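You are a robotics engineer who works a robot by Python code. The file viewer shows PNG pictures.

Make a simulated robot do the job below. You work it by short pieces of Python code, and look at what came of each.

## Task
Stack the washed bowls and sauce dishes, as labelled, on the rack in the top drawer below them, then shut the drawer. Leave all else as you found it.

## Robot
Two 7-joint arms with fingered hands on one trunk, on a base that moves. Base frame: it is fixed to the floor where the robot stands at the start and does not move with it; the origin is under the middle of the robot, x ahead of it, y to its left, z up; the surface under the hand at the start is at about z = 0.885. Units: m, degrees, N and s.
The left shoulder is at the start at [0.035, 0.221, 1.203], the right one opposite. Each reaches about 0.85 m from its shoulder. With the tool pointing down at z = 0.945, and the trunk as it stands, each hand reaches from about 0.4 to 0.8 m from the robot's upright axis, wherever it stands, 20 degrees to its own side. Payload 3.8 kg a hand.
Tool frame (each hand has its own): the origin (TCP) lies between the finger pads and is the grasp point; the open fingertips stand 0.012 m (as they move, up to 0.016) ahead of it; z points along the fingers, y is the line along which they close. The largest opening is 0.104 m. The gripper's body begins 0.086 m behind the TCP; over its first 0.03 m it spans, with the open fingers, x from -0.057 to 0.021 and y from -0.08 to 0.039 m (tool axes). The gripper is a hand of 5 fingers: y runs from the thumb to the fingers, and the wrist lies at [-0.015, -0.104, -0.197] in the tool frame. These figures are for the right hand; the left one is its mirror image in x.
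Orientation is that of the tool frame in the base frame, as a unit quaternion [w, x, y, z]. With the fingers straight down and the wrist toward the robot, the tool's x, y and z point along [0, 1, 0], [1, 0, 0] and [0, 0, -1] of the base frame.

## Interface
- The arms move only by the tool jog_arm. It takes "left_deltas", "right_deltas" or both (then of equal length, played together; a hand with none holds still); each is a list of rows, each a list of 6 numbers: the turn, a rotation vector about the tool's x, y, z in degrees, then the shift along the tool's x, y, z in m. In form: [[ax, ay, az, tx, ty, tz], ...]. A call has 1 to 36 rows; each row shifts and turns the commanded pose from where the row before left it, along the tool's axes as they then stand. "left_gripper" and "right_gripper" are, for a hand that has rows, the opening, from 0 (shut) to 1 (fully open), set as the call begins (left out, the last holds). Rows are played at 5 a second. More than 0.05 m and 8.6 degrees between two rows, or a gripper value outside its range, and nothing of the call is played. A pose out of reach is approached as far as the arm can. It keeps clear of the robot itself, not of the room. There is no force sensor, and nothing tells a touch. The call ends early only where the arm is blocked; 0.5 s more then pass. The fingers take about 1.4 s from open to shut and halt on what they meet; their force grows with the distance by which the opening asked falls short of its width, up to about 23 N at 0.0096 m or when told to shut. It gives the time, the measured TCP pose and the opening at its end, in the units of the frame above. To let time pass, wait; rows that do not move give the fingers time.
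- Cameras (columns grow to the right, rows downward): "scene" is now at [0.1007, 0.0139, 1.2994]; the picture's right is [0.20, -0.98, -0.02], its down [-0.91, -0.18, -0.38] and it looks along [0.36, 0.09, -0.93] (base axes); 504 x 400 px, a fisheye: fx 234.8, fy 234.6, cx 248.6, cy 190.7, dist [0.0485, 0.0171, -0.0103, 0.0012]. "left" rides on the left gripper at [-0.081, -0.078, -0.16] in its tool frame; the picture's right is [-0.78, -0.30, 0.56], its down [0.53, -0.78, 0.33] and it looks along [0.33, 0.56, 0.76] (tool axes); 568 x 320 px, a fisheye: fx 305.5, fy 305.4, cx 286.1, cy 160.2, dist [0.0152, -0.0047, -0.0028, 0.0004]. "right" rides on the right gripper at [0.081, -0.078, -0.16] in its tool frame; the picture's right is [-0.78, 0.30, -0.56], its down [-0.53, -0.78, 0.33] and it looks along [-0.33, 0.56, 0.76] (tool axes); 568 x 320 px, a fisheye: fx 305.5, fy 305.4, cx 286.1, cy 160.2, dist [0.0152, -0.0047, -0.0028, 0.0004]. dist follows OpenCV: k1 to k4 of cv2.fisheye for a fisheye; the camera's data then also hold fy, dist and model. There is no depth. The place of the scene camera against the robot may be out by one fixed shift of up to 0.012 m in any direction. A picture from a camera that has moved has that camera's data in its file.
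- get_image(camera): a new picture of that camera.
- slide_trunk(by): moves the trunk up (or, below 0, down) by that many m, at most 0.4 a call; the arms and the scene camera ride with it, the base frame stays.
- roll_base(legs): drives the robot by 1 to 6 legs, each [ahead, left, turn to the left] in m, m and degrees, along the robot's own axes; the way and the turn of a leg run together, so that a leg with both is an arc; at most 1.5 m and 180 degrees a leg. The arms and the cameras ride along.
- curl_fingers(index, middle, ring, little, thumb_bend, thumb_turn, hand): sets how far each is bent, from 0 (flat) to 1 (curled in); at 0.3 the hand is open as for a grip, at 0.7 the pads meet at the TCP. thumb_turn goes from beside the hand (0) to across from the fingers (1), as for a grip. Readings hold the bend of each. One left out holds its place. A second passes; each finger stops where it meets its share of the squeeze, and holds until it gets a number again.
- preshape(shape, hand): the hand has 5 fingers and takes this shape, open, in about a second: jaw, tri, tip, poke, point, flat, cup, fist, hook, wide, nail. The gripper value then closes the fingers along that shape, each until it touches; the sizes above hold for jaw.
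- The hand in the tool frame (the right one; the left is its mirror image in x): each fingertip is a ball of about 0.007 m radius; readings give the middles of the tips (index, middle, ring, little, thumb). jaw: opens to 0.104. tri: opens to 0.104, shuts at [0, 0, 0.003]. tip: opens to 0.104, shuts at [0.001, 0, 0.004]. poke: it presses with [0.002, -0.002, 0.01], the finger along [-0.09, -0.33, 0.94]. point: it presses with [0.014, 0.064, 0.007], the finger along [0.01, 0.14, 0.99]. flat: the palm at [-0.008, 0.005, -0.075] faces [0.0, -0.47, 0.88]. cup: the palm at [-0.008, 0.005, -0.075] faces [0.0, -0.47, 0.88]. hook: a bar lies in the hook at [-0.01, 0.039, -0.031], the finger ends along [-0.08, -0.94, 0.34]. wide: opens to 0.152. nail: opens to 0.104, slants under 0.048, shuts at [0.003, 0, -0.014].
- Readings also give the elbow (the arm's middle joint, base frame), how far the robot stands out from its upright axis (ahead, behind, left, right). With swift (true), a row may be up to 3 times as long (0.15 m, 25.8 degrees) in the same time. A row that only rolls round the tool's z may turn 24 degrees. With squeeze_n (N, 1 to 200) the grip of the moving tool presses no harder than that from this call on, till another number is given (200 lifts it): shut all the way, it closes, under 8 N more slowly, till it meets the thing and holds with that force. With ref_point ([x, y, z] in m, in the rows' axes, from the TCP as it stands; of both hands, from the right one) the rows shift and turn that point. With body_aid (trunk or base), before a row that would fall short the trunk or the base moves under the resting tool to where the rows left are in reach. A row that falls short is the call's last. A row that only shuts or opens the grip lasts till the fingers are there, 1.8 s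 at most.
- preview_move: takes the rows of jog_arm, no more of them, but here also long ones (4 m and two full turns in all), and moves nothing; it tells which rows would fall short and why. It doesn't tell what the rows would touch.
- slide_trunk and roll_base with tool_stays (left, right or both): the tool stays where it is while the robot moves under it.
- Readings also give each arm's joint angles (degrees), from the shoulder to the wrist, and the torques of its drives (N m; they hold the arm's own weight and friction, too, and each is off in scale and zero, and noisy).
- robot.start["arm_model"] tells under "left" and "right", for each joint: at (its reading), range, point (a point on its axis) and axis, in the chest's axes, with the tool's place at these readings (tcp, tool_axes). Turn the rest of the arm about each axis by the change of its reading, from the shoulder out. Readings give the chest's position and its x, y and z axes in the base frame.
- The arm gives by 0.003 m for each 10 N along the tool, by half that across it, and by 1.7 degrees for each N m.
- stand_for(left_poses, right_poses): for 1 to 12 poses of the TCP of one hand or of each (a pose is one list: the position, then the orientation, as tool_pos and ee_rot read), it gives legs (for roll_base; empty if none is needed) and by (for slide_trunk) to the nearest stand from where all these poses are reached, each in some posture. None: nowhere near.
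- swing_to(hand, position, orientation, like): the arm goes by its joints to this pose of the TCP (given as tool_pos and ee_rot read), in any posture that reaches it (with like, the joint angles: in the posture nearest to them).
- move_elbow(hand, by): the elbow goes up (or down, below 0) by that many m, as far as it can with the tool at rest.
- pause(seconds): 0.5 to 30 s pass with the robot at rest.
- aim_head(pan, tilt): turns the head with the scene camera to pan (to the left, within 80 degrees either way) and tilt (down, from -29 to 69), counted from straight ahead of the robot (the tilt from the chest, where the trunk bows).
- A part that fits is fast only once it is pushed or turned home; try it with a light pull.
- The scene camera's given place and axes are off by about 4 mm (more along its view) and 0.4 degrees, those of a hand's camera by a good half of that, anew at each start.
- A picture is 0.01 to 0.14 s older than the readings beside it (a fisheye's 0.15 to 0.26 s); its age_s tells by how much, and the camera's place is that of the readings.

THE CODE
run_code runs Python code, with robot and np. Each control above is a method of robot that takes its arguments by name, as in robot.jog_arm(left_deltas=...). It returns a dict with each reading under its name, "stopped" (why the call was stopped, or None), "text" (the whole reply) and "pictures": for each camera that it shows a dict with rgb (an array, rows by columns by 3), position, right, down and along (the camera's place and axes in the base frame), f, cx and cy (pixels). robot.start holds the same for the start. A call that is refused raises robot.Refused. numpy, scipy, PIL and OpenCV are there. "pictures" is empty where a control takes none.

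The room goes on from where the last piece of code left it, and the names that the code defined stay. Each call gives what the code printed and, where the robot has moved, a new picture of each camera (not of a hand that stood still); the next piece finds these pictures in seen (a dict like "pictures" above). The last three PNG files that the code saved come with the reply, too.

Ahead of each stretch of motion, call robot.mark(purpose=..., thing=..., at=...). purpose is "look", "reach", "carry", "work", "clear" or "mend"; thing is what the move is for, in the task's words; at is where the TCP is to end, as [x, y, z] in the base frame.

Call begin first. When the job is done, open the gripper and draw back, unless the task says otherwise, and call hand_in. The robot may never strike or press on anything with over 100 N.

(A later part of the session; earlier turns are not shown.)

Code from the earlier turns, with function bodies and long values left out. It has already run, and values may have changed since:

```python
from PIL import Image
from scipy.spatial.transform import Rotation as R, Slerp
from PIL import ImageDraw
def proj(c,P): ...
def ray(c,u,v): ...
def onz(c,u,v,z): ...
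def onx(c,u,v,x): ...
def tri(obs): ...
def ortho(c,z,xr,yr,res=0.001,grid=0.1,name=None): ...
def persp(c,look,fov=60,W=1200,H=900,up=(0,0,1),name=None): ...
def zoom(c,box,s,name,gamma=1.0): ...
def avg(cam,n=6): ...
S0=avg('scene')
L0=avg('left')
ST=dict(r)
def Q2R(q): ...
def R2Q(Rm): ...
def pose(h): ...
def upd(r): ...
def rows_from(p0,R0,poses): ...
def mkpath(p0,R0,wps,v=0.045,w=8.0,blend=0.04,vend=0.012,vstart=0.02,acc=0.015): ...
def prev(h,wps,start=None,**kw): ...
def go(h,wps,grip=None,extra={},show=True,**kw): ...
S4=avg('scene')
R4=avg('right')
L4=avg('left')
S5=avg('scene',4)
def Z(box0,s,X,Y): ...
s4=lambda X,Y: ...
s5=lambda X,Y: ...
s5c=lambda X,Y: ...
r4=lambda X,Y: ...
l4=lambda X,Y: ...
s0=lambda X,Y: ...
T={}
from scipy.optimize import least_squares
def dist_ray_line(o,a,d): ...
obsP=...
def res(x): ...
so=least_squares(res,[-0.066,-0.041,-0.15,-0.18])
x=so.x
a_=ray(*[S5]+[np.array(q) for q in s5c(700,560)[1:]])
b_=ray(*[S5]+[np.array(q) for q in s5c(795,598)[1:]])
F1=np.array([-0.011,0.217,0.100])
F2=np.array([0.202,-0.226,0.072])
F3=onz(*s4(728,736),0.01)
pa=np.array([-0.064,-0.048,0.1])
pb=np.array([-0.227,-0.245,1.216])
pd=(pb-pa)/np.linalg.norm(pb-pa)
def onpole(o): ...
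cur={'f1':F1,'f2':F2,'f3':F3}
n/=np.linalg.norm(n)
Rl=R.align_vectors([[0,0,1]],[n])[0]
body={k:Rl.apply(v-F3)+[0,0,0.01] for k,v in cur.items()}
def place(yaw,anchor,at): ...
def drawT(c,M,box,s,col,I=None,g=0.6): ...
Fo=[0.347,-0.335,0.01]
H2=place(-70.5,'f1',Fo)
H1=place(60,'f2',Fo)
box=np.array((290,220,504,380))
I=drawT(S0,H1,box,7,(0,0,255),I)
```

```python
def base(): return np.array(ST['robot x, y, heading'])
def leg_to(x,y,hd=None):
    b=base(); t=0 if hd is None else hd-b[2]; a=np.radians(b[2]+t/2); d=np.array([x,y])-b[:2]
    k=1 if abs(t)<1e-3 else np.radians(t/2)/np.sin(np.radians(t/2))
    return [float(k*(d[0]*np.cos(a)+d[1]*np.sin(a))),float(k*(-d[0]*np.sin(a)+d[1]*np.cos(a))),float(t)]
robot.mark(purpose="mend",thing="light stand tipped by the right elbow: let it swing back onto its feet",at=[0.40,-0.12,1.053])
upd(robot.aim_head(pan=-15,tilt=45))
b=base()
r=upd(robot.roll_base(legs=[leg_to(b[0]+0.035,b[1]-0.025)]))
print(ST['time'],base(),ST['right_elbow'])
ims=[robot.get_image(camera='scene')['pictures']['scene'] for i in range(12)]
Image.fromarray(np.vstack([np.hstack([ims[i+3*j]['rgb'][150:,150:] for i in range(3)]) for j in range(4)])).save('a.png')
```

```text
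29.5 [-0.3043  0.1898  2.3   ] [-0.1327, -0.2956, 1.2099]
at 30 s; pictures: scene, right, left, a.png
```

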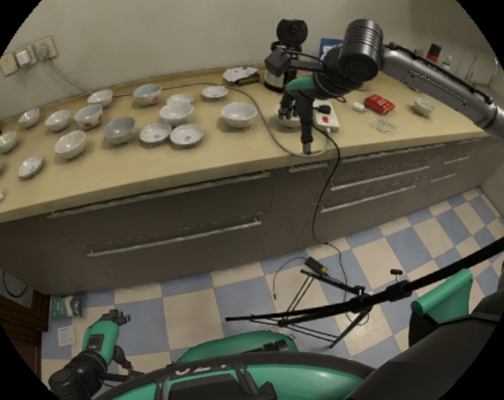

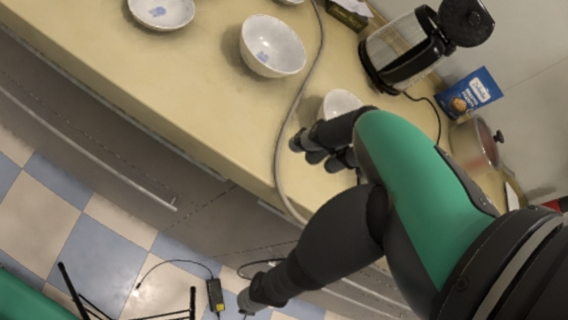

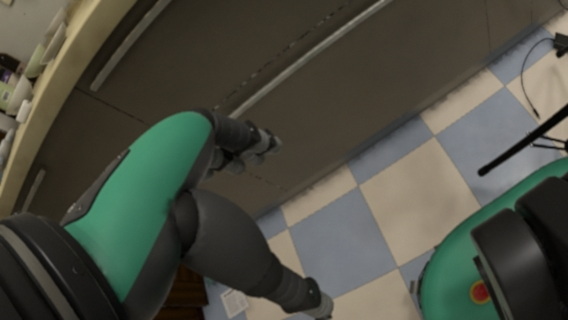

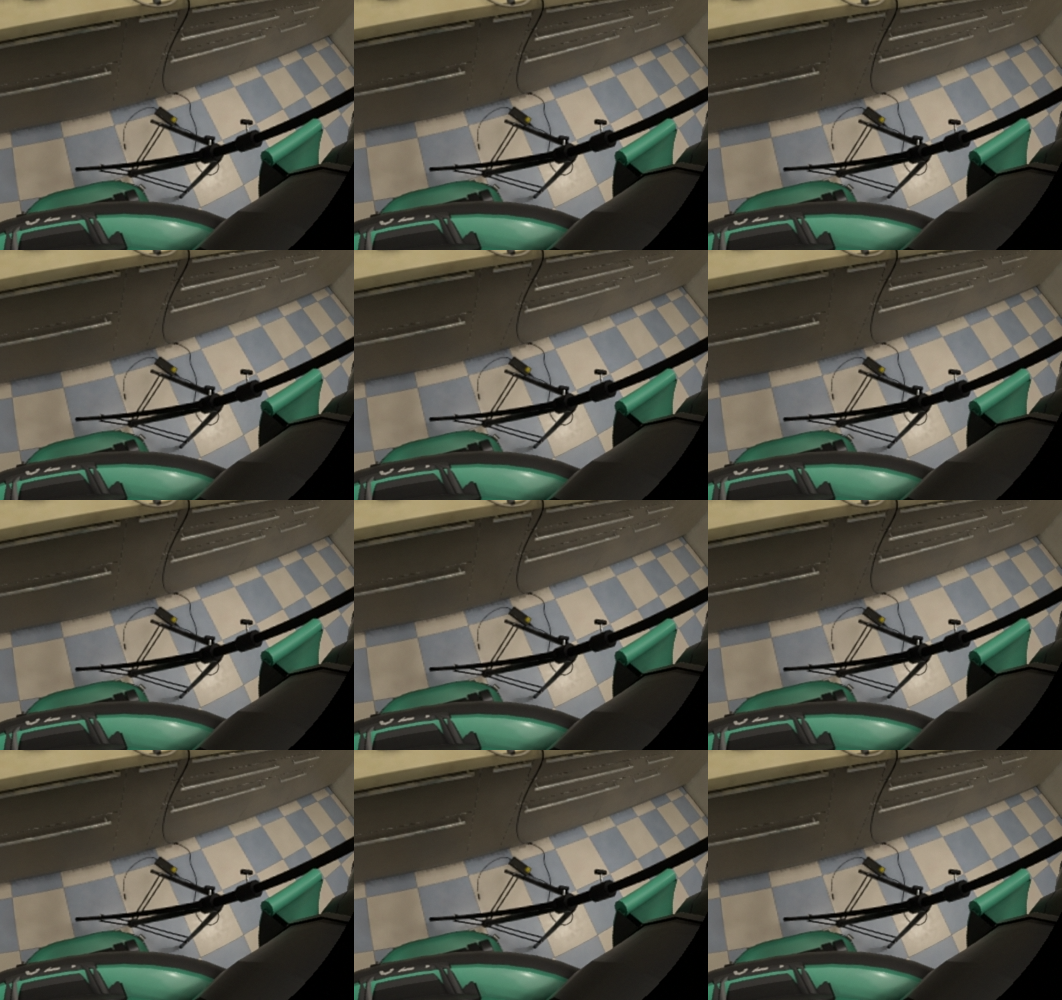

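```python
S6=avg('scene'); L6=avg('left'); R6=avg('right')
zoom(S6,(200,220,504,380),5,'a.png',0.6)
zoom(L6,(400,0,568,320),4,'b.png',0.6)
zoom(R6,(0,230,260,320),6,'c.png',0.7)
```

```text
at 30 s; pictures: a.png, b.png, c.png
```

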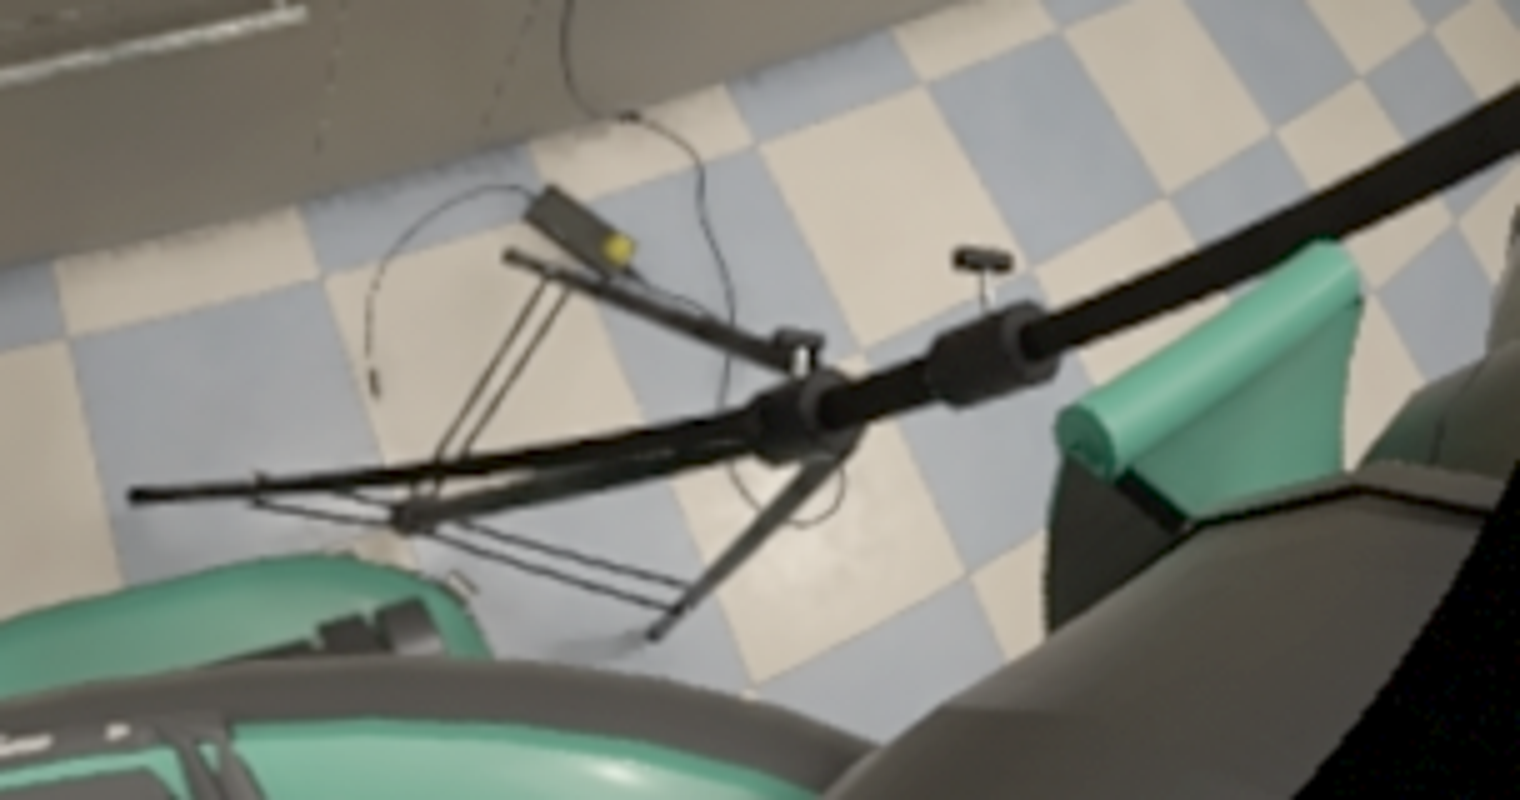

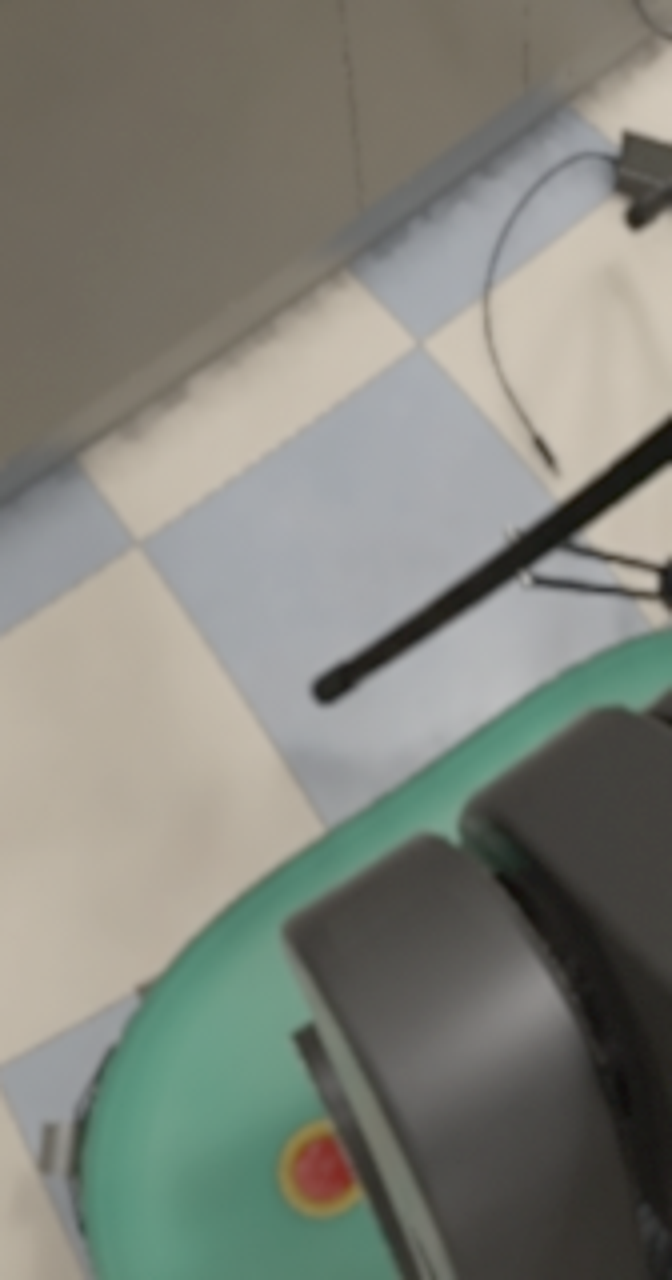

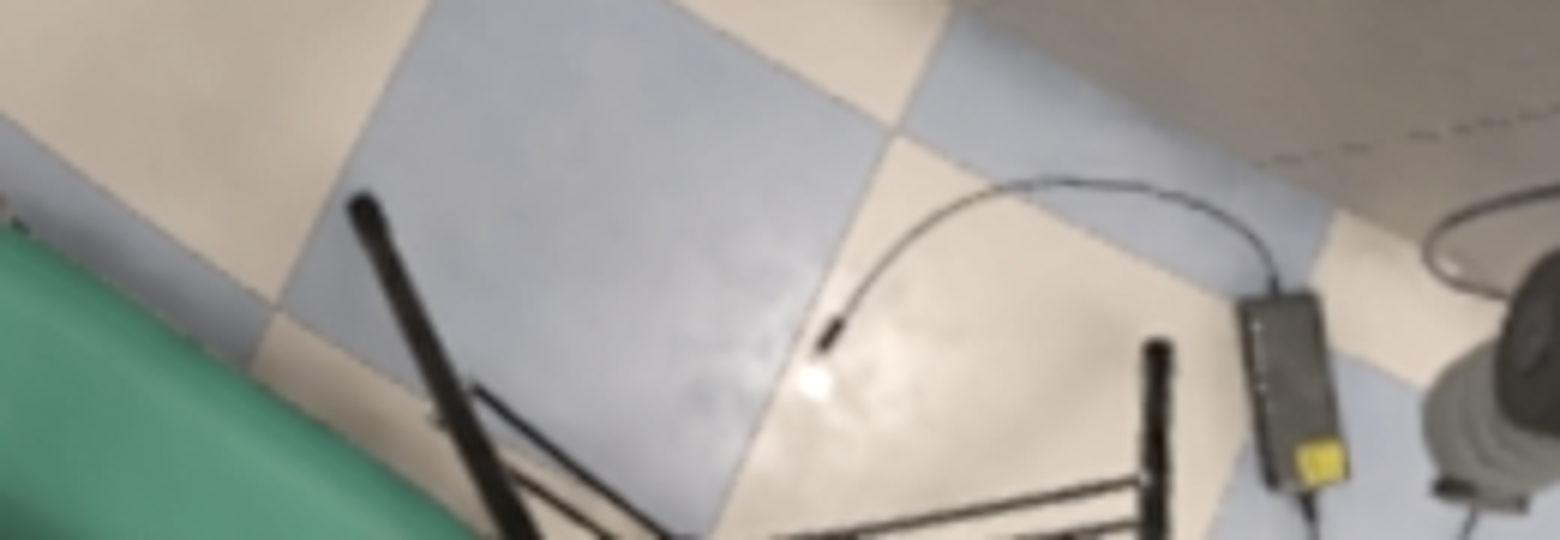

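```python
s6=lambda X,Y:(S6,)+Z((200,220),5,X,Y)
l6=lambda X,Y:(L6,)+Z((400,0),4,X,Y)
r6=lambda X,Y:(R6,)+Z((0,230),6,X,Y)
print('f1',tri([s6(137,496),l6(327,688),r6(363,207)]))
print('f2',tri([s6(510,257),l6(637,215),r6(1157,352)]))
print('f3',onz(*s6(654,634),0.01),F3)
print('hub',tri([s6(405,518),l6(675,585)]))
print('tile',tri([s6(323,280),l6(420,344),r6(896,128)]))
print('tile',tri([s6(68,340),l6(136,543),r6(277,308)]))
# base outline
for X,Y in [(0,622),(150,585),(330,555),(440,580),(490,655)]:
    print([onz(*s6(X,Y),z).round(3) for z in (0.2,0.3)])
print(tri([s6(458,580),r6(10,215)]))
```

```text
f1 (array([0.03052183, 0.19632605, 0.11275519]), [array([1.6, 0.2]), array([-1.4,  0.1]), array([-1. , -0.9])])
f2 (array([ 0.19988689, -0.25332187,  0.08803286]), [array([1.2, 0.1]), array([-0.8, -0.2]), array([-1. , -0.7])])
f3 [-0.23628787 -0.28791654  0.01      ] [-0.23906048 -0.28588746  0.01      ]
hub (array([-0.05078755, -0.04308879,  0.14000629]), [array([0.1, 0. ]), array([-0.2,  0.1])])
tile (array([ 0.25375352, -0.05719306,  0.00238311]), [array([ 1.2, -0. ]), array([-0.7,  0.3]), array([-0.9, -0.7])])
tile (array([0.03485919, 0.22273696, 0.48440227]), [array([ 2.2, 14.1]), array([ 29.4, -30. ]), array([-15.4, -31.1])])
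[array([-0.076,  0.343,  0.2  ]), array([-0.085,  0.328,  0.3  ])]
[array([-0.066,  0.206,  0.2  ]), array([-0.076,  0.203,  0.3  ])]
[array([-0.073,  0.043,  0.2  ]), array([-0.083,  0.055,  0.3  ])]
[array([-0.121, -0.047,  0.2  ]), array([-0.126, -0.027,  0.3  ])]
[array([-0.199, -0.071,  0.2  ]), array([-0.198, -0.05 ,  0.3  ])]
(array([-0.06576424,  0.11851409,  0.86623201]), [array([-34.4, -40.7]), array([-1.8, 95.1])])
at 30 s; pictures: none, as the robot has not moved
```

```python
def film(n=12,box=(150,150),name='a.png'):
    ims=[robot.get_image(camera='scene')['pictures']['scene'] for i in range(n)]
    Image.fromarray(np.vstack([np.hstack([(255*(ims[i+3*j]['rgb'][box[1]:,box[0]:]/255.)**0.7).astype(np.uint8) for i in range(3)]) for j in range(n//3)])).save(name)
    return ims
b=base()
r=upd(robot.roll_base(legs=[leg_to(b[0]+0.025,b[1]-0.035)]))
print(ST['time'],base(),ST['right_elbow'])
ims=film()
S7=avg('scene',3); zoom(S7,(200,220,504,380),5,'b.png',0.6)
```

```text
31.3 [-0.2781  0.1536  2.1   ] [-0.1104, -0.3277, 1.2085]
at 33 s; pictures: scene, right, left, a.png, b.png
```

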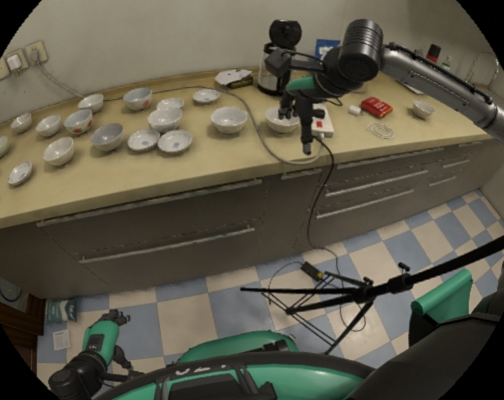

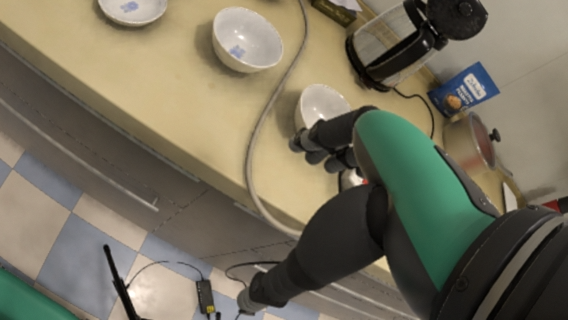

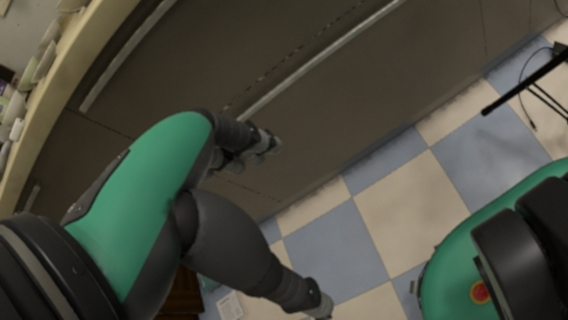

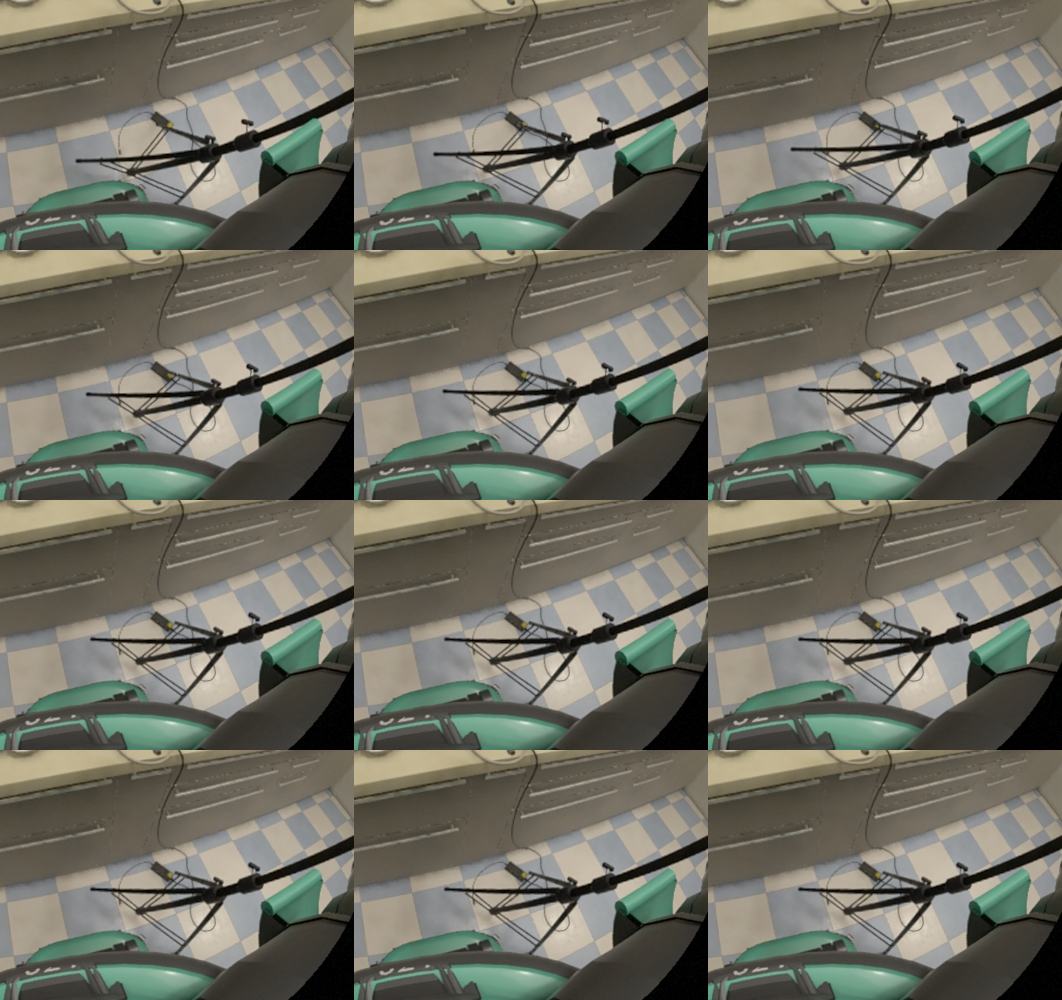

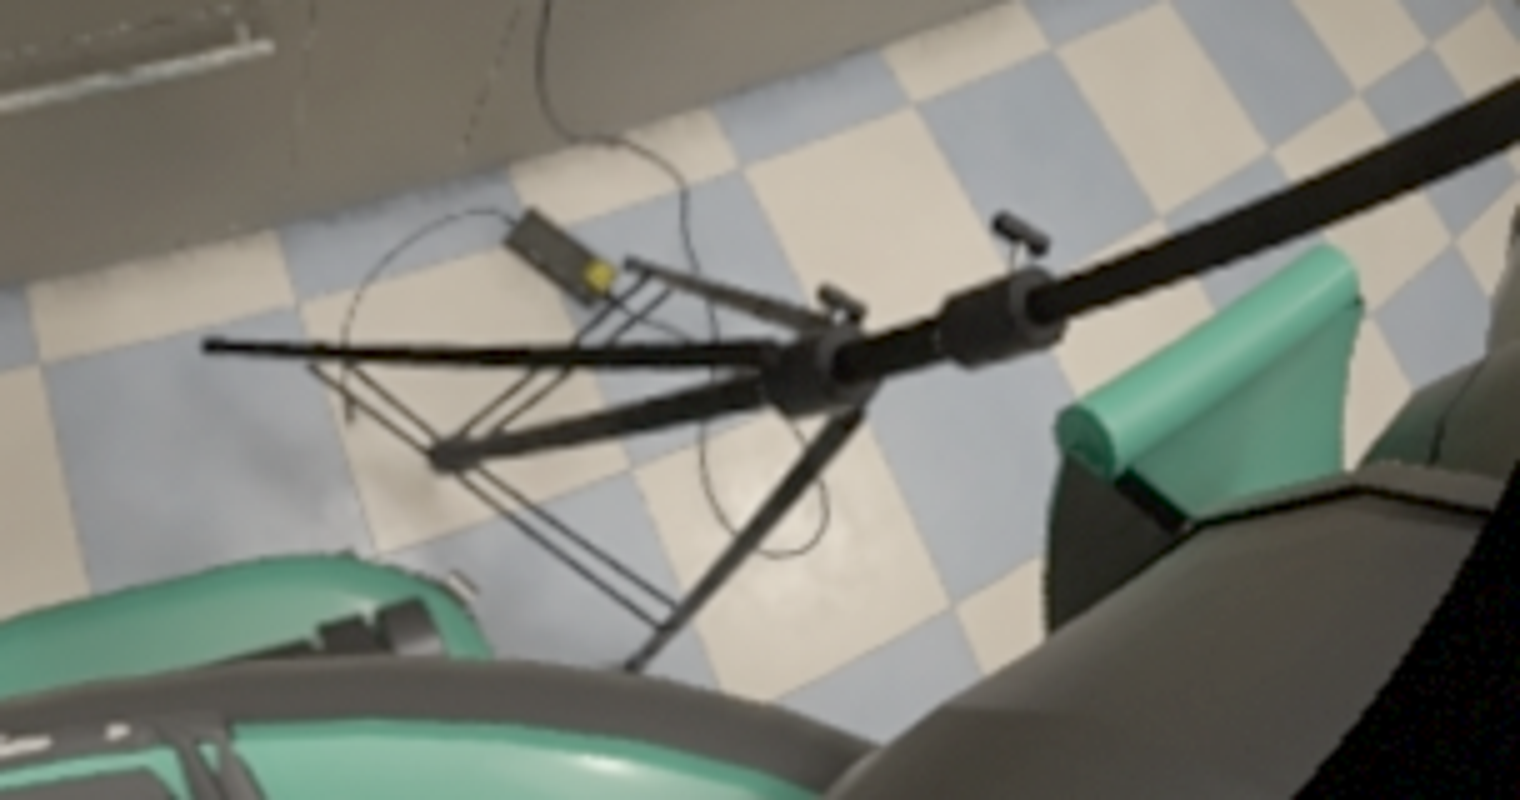

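```python
L7=avg('left',3); R7=avg('right',3)
s7=lambda X,Y:(S7,)+Z((200,220),5,X,Y)
zoom(L7,(400,0,568,160),5,'b.png',0.6); zoom(R7,(0,200,280,320),5,'c.png',0.7)
for z in (0.06,0.08,0.1): 
    a=onz(*s7(212,346),z); b_=onz(*s7(632,264),z)
    print(z,a.round(3),b_.round(3),np.linalg.norm(a-F3).round(3),np.linalg.norm(b_-F3).round(3),np.degrees(np.arctan2(*(a-F3)[[1,0]])),np.degrees(np.arctan2(*(b_-F3)[[1,0]])))
print(onz(*s7(628,670),0.01))
```

```text
0.06 [0.212 0.061 0.06 ] [ 0.189 -0.429  0.06 ] 0.571 0.454 37.531111883943595 -18.512842072361618
0.08 [0.206 0.062 0.08 ] [ 0.183 -0.42   0.08 ] 0.57 0.449 37.9857849312558 -17.639471979808192
0.1 [0.201 0.063 0.1  ] [ 0.178 -0.411  0.1  ] 0.569 0.445 38.446693330747316 -16.734419650961545
[-0.23855115 -0.28313575  0.01      ]
at 33 s; pictures: b.png, c.png
```

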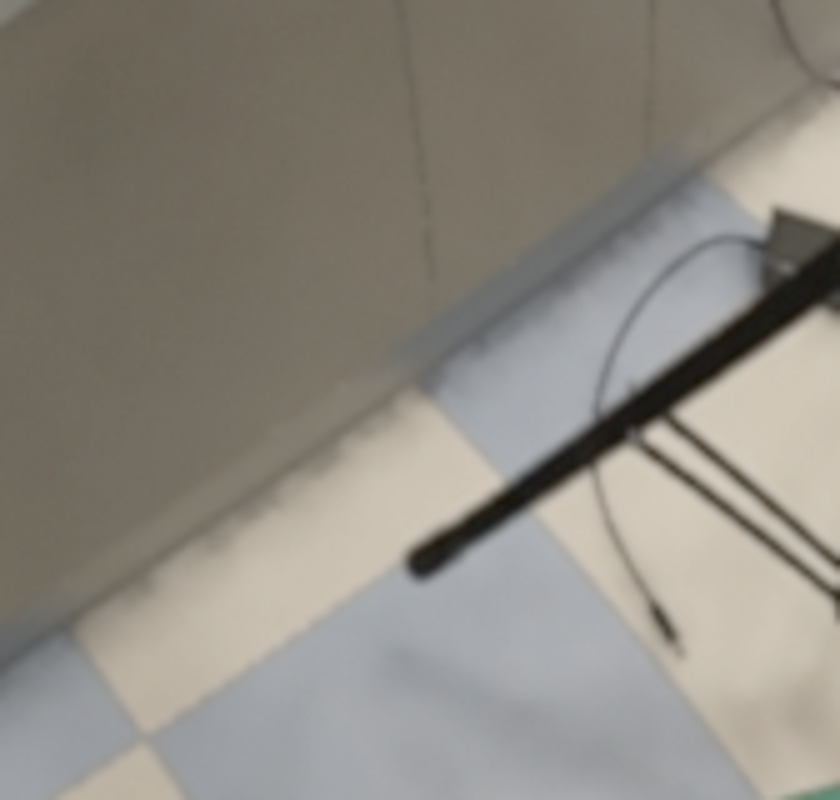

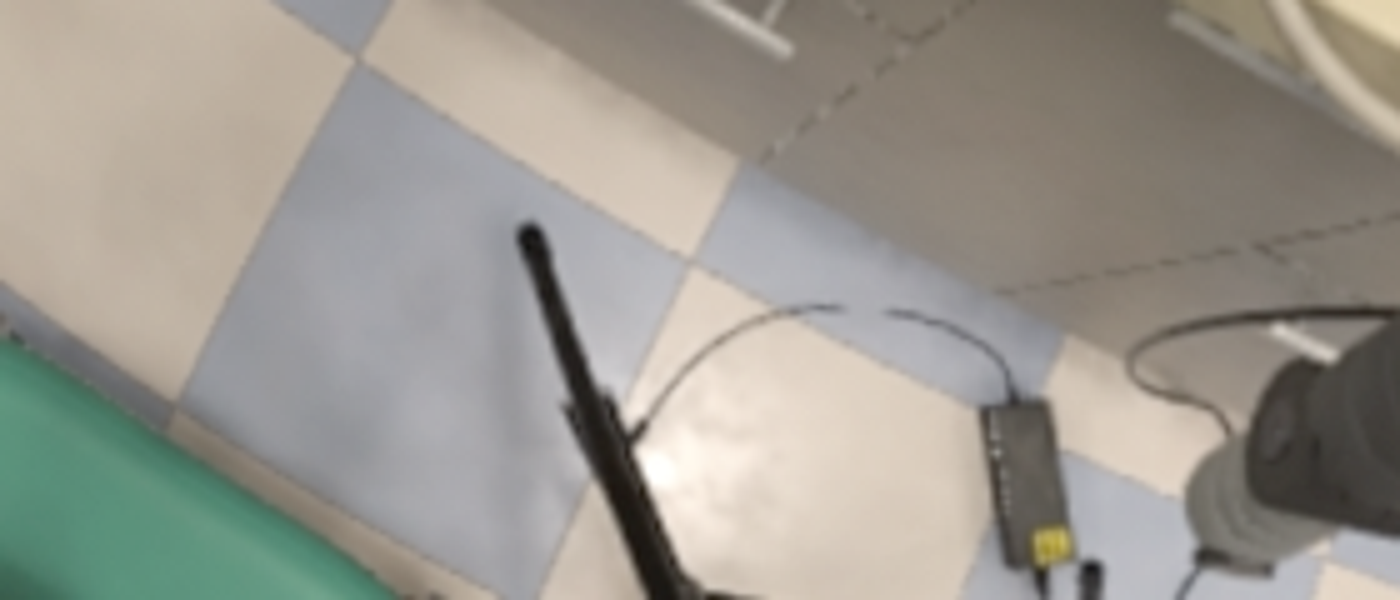

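```python
b=base()
r=upd(robot.roll_base(legs=[leg_to(b[0]+0.03,b[1]-0.035)]))
print(ST['time'],base(),ST['right_elbow'])
ims=film()
S8=avg('scene',3); zoom(S8,(200,220,504,380),5,'b.png',0.6)
```

```text
34.1 [-0.2469  0.1199  2.3   ] [-0.0764, -0.3648, 1.2092]
at 35 s; pictures: scene, right, left, a.png, b.png
```

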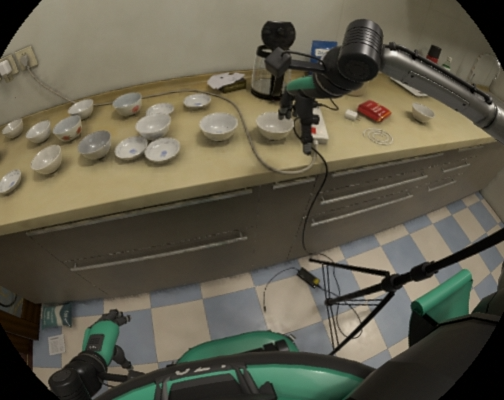

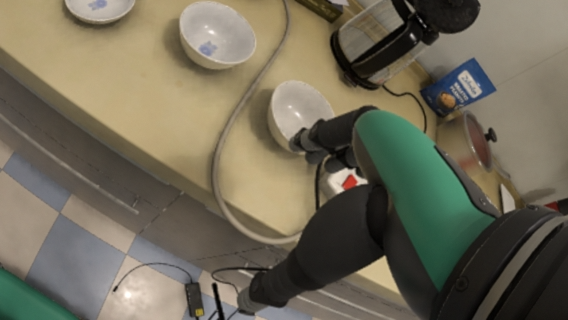

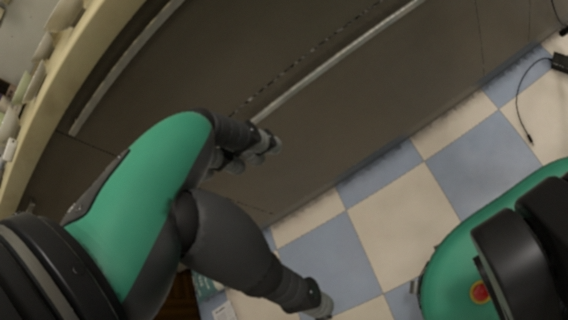

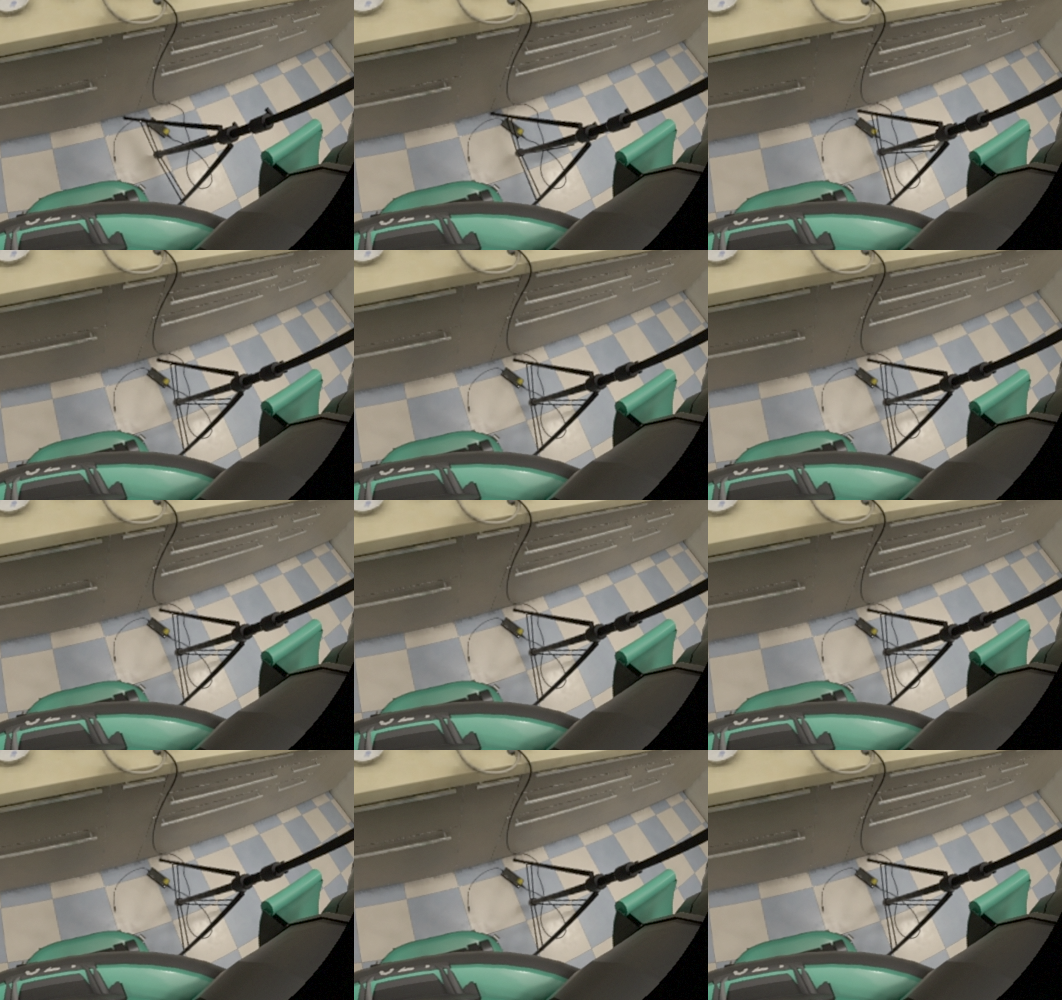

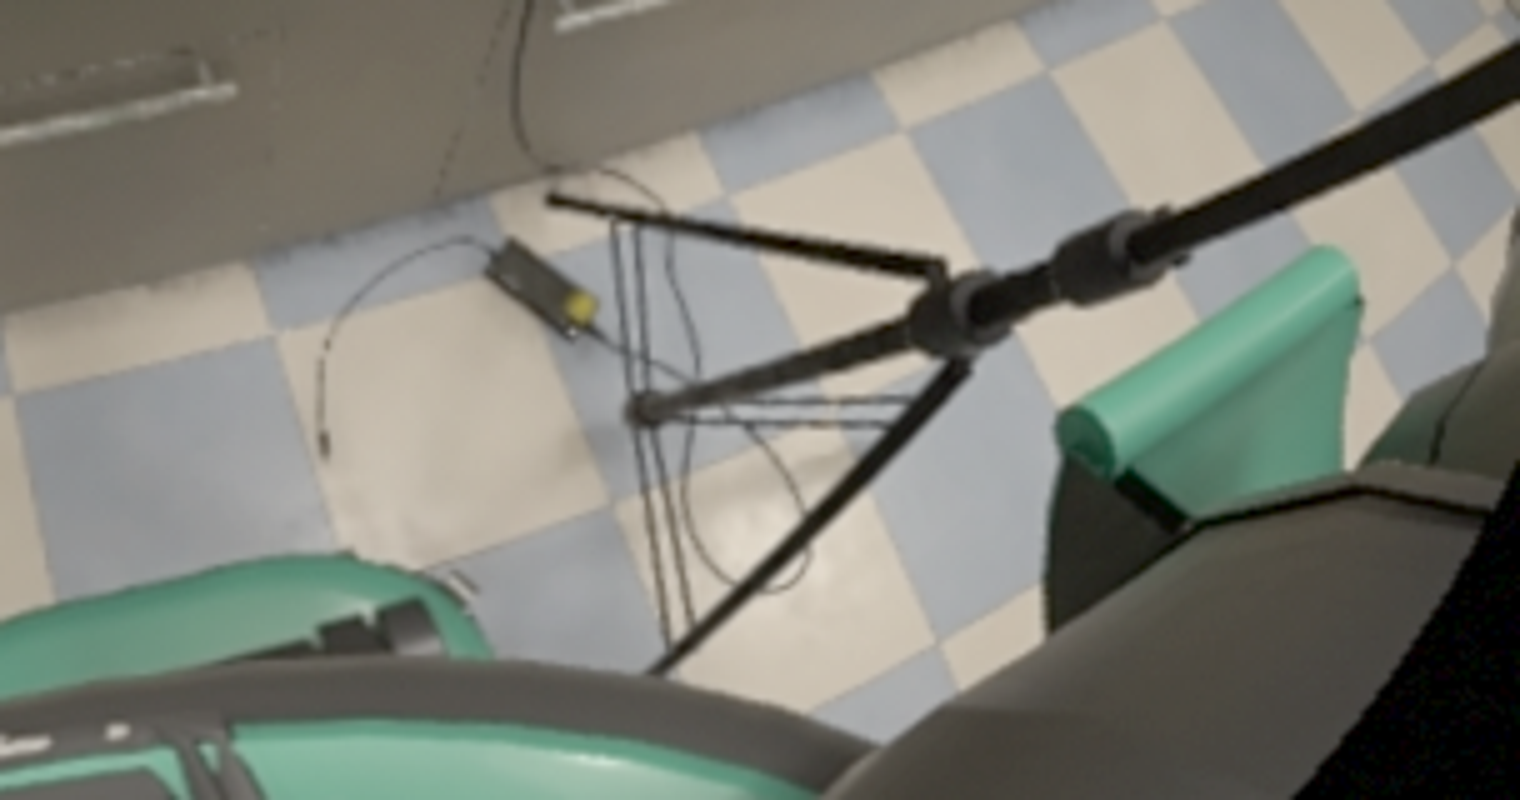

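```python
s8=lambda X,Y:(S8,)+Z((200,220),5,X,Y)
R8=avg('right',3); L8=avg('left',3)
zoom(R8,(150,240,280,320),8,'c.png',0.7)
zoom(L8,(500,0,568,100),8,'b.png',0.7)
for z in (0.04,0.06,0.08,0.1): 
    a=onz(*s8(553,200),z)
    print(z,a.round(3),np.linalg.norm(a-F3).round(3),np.degrees(np.arctan2(*(a-F3)[[1,0]])))
print('c1',onz(*s8(960,312),0.69).round(3),'c2',onz(*s8(1110,258),0.83).round(3),'hub',onz(*s8(645,412),0.12).round(3))
print('was c1',onz(*s6(805,415),0.70).round(3),'c2',onz(*s6(990,355),0.845).round(3),'hub',onz(*s6(405,518),0.135).round(3))
print(tri([s8(553,200),(R8,214.5,285)]))
```

```text
0.04 [ 0.328 -0.409  0.04 ] 0.582 -12.281000671887265
0.06 [ 0.321 -0.401  0.06 ] 0.574 -11.65498028819133
0.08 [ 0.314 -0.394  0.08 ] 0.568 -11.010058085174073
0.1 [ 0.307 -0.386  0.1  ] 0.563 -10.34553591370791
c1 [-0.046 -0.378  0.69 ] c2 [-0.07  -0.375  0.83 ] hub [ 0.042 -0.391  0.12 ]
was c1 [-0.125 -0.172  0.7  ] c2 [-0.146 -0.194  0.845] hub [-0.05  -0.043  0.135]
(array([ 0.30201604, -0.38633149,  0.11410511]), [array([ 1. , -0.2]), array([-1.3, -0.9])])
at 35 s; pictures: c.png, b.png
```

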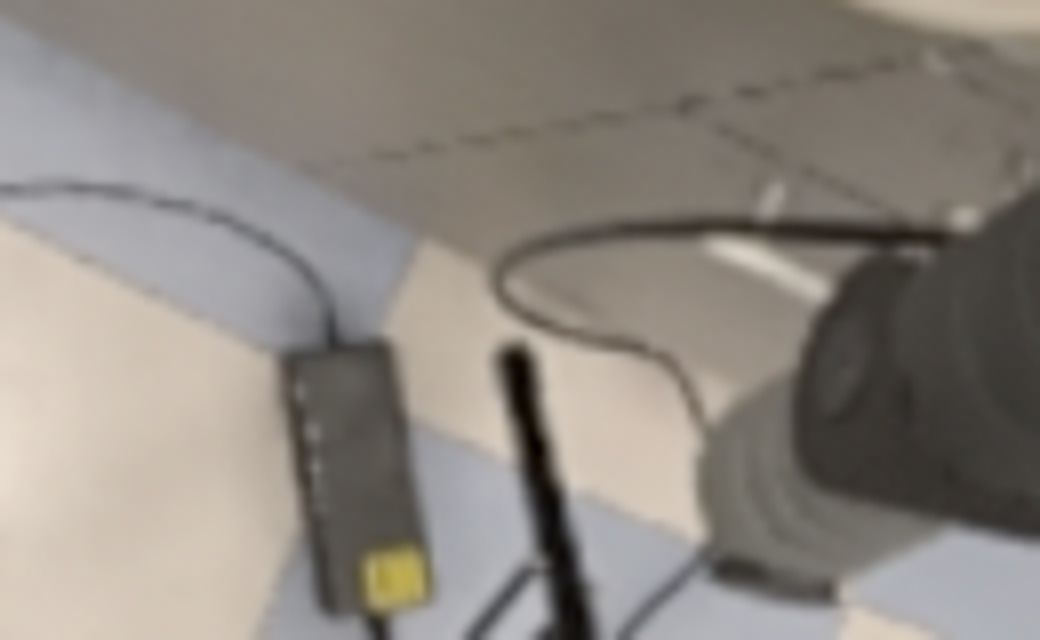

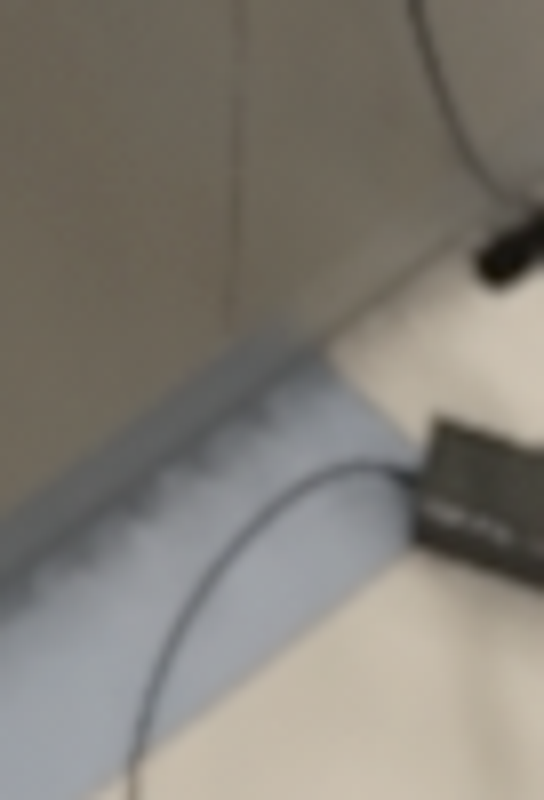

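```python
b=base()
r=upd(robot.roll_base(legs=[leg_to(b[0]+0.08,b[1]-0.008)]))
print(ST['time'],base(),ST['right_elbow'])
ims=film()
S9=avg('scene',3); zoom(S9,(200,220,504,380),5,'b.png',0.6)
R9=avg('right',3); zoom(R9,(120,220,280,320),8,'c.png',0.7)
```

```text
36.9 [-0.1691  0.1122  2.4   ] [0.0038, -0.3757, 1.2091]
at 37 s; pictures: scene, right, left, a.png, b.png, c.png
```

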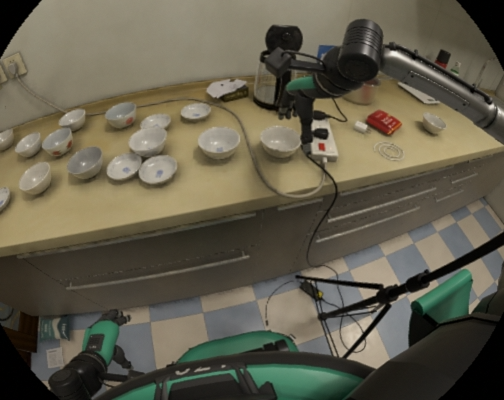

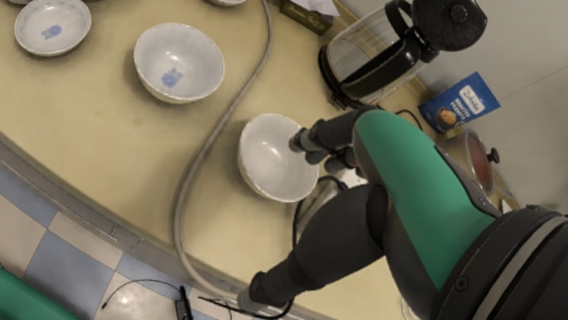

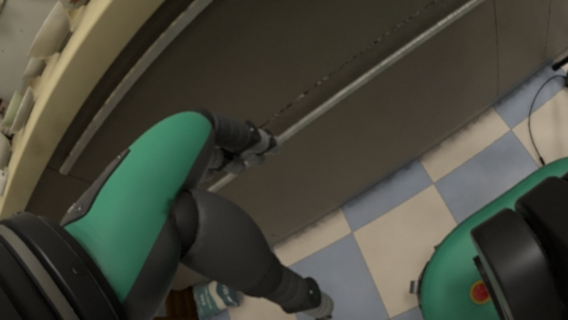

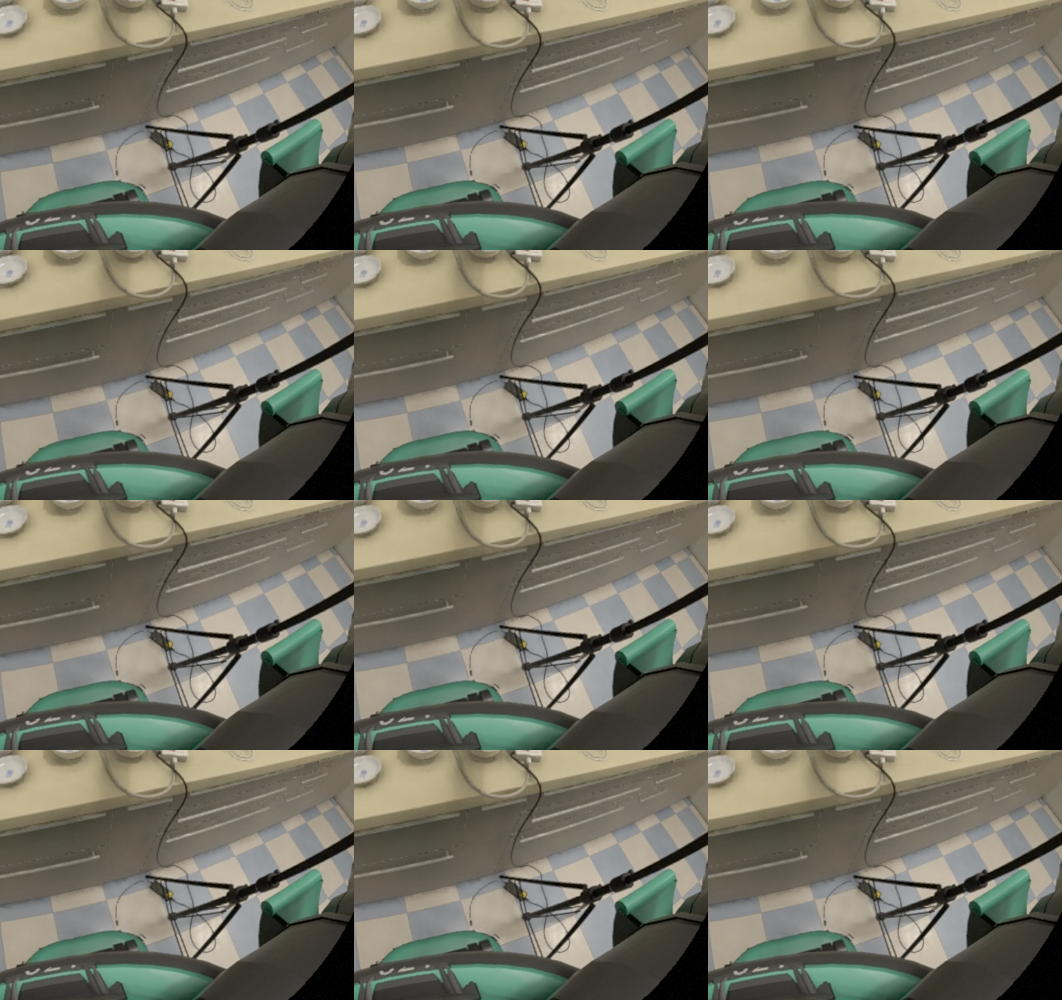

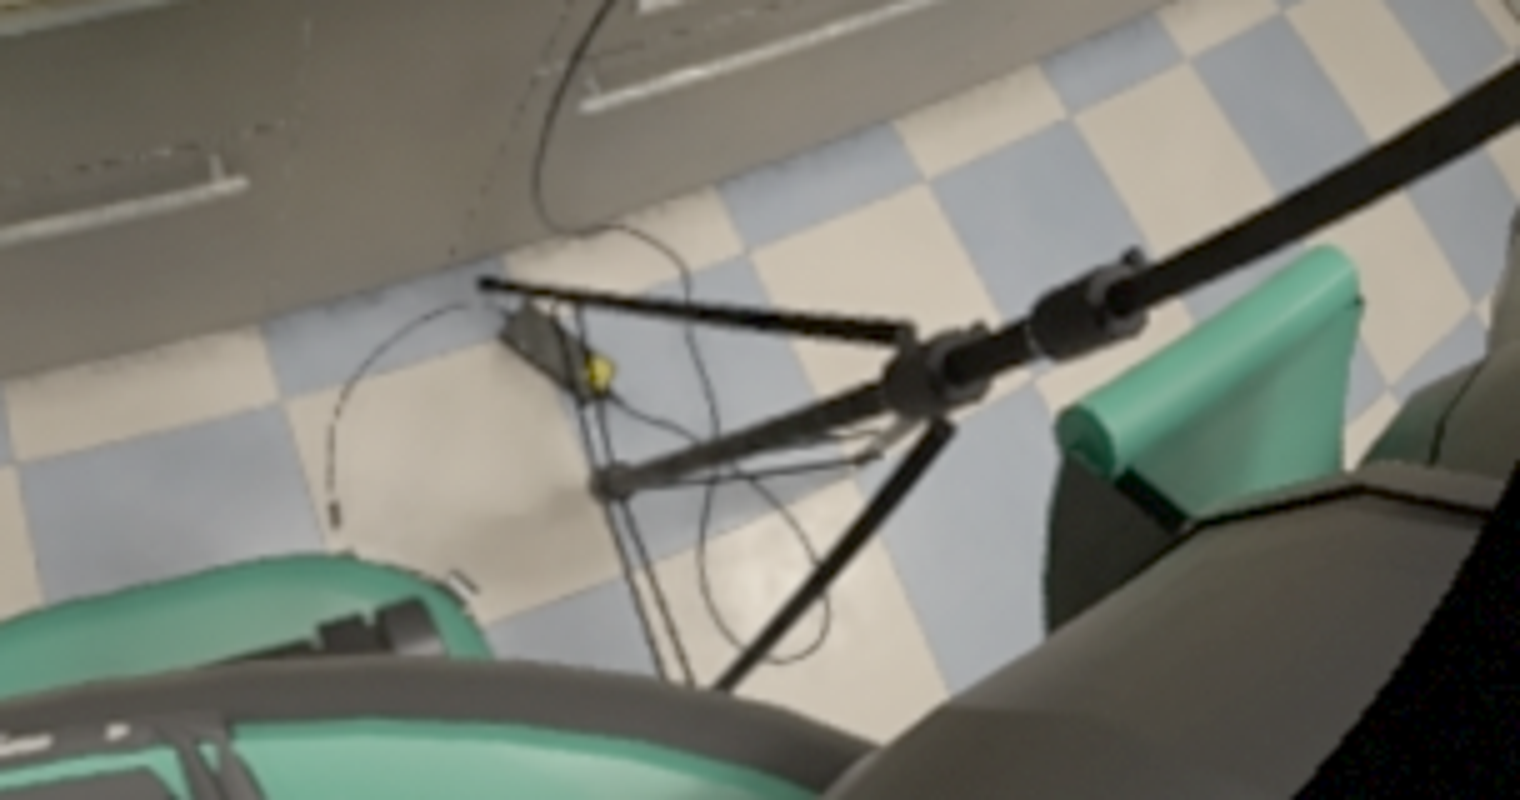

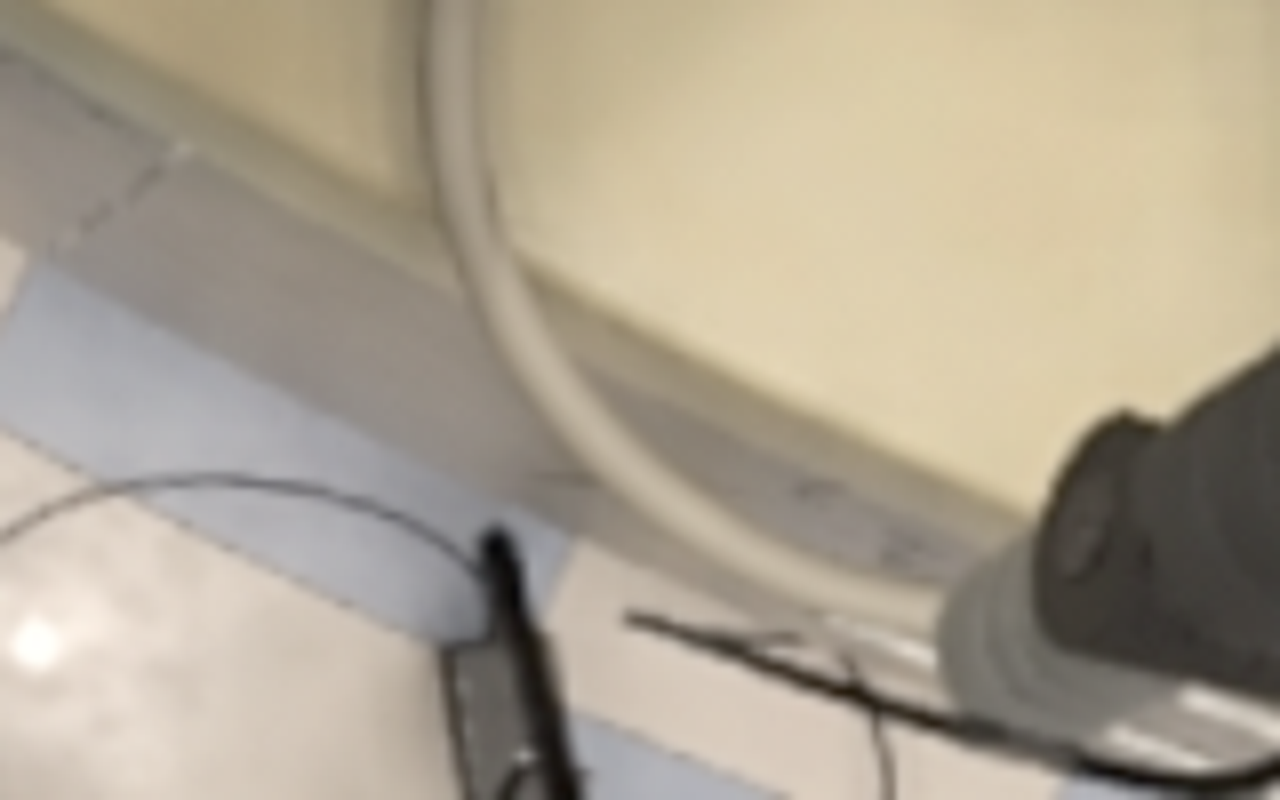

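```python
s9=lambda X,Y:(S9,)+Z((200,220),5,X,Y)
L9=avg('left',3); zoom(L9,(500,20,568,120),8,'b.png',0.7)
print(tri([s9(487,285),(R9,)+Z((120,220),8,497,540)]))
for z in (0.02,0.04,0.06,0.08): 
    a=onz(*s9(487,285),z)
    print(z,a.round(3),np.linalg.norm(a-F3).round(3),np.degrees(np.arctan2(*(a-F3)[[1,0]])))
print('c1',onz(*s9(935,375),0.68).round(3),'c2',onz(*s9(1088,312),0.823).round(3),'hub',onz(*s9(612,483),0.10).round(3))
print('f2',onz(*s9(850,462),0.02).round(3))
```

```text
(array([ 0.32121777, -0.30233421,  0.05795934]), [array([ 0.4, -0.3]), array([-0.7, -0.1])])
0.02 [ 0.331 -0.311  0.02 ] 0.571 -2.560499319758032
0.04 [ 0.325 -0.305  0.04 ] 0.566 -1.9608363093151349
0.06 [ 0.32  -0.299  0.06 ] 0.561 -1.348292830498191
0.08 [ 0.314 -0.293  0.08 ] 0.557 -0.7225939930449444
c1 [ 0.003 -0.357  0.68 ] c2 [-0.011 -0.36   0.823] hub [ 0.063 -0.346  0.1  ]
f2 [-0.002 -0.658  0.02 ]
at 37 s; pictures: b.png
```

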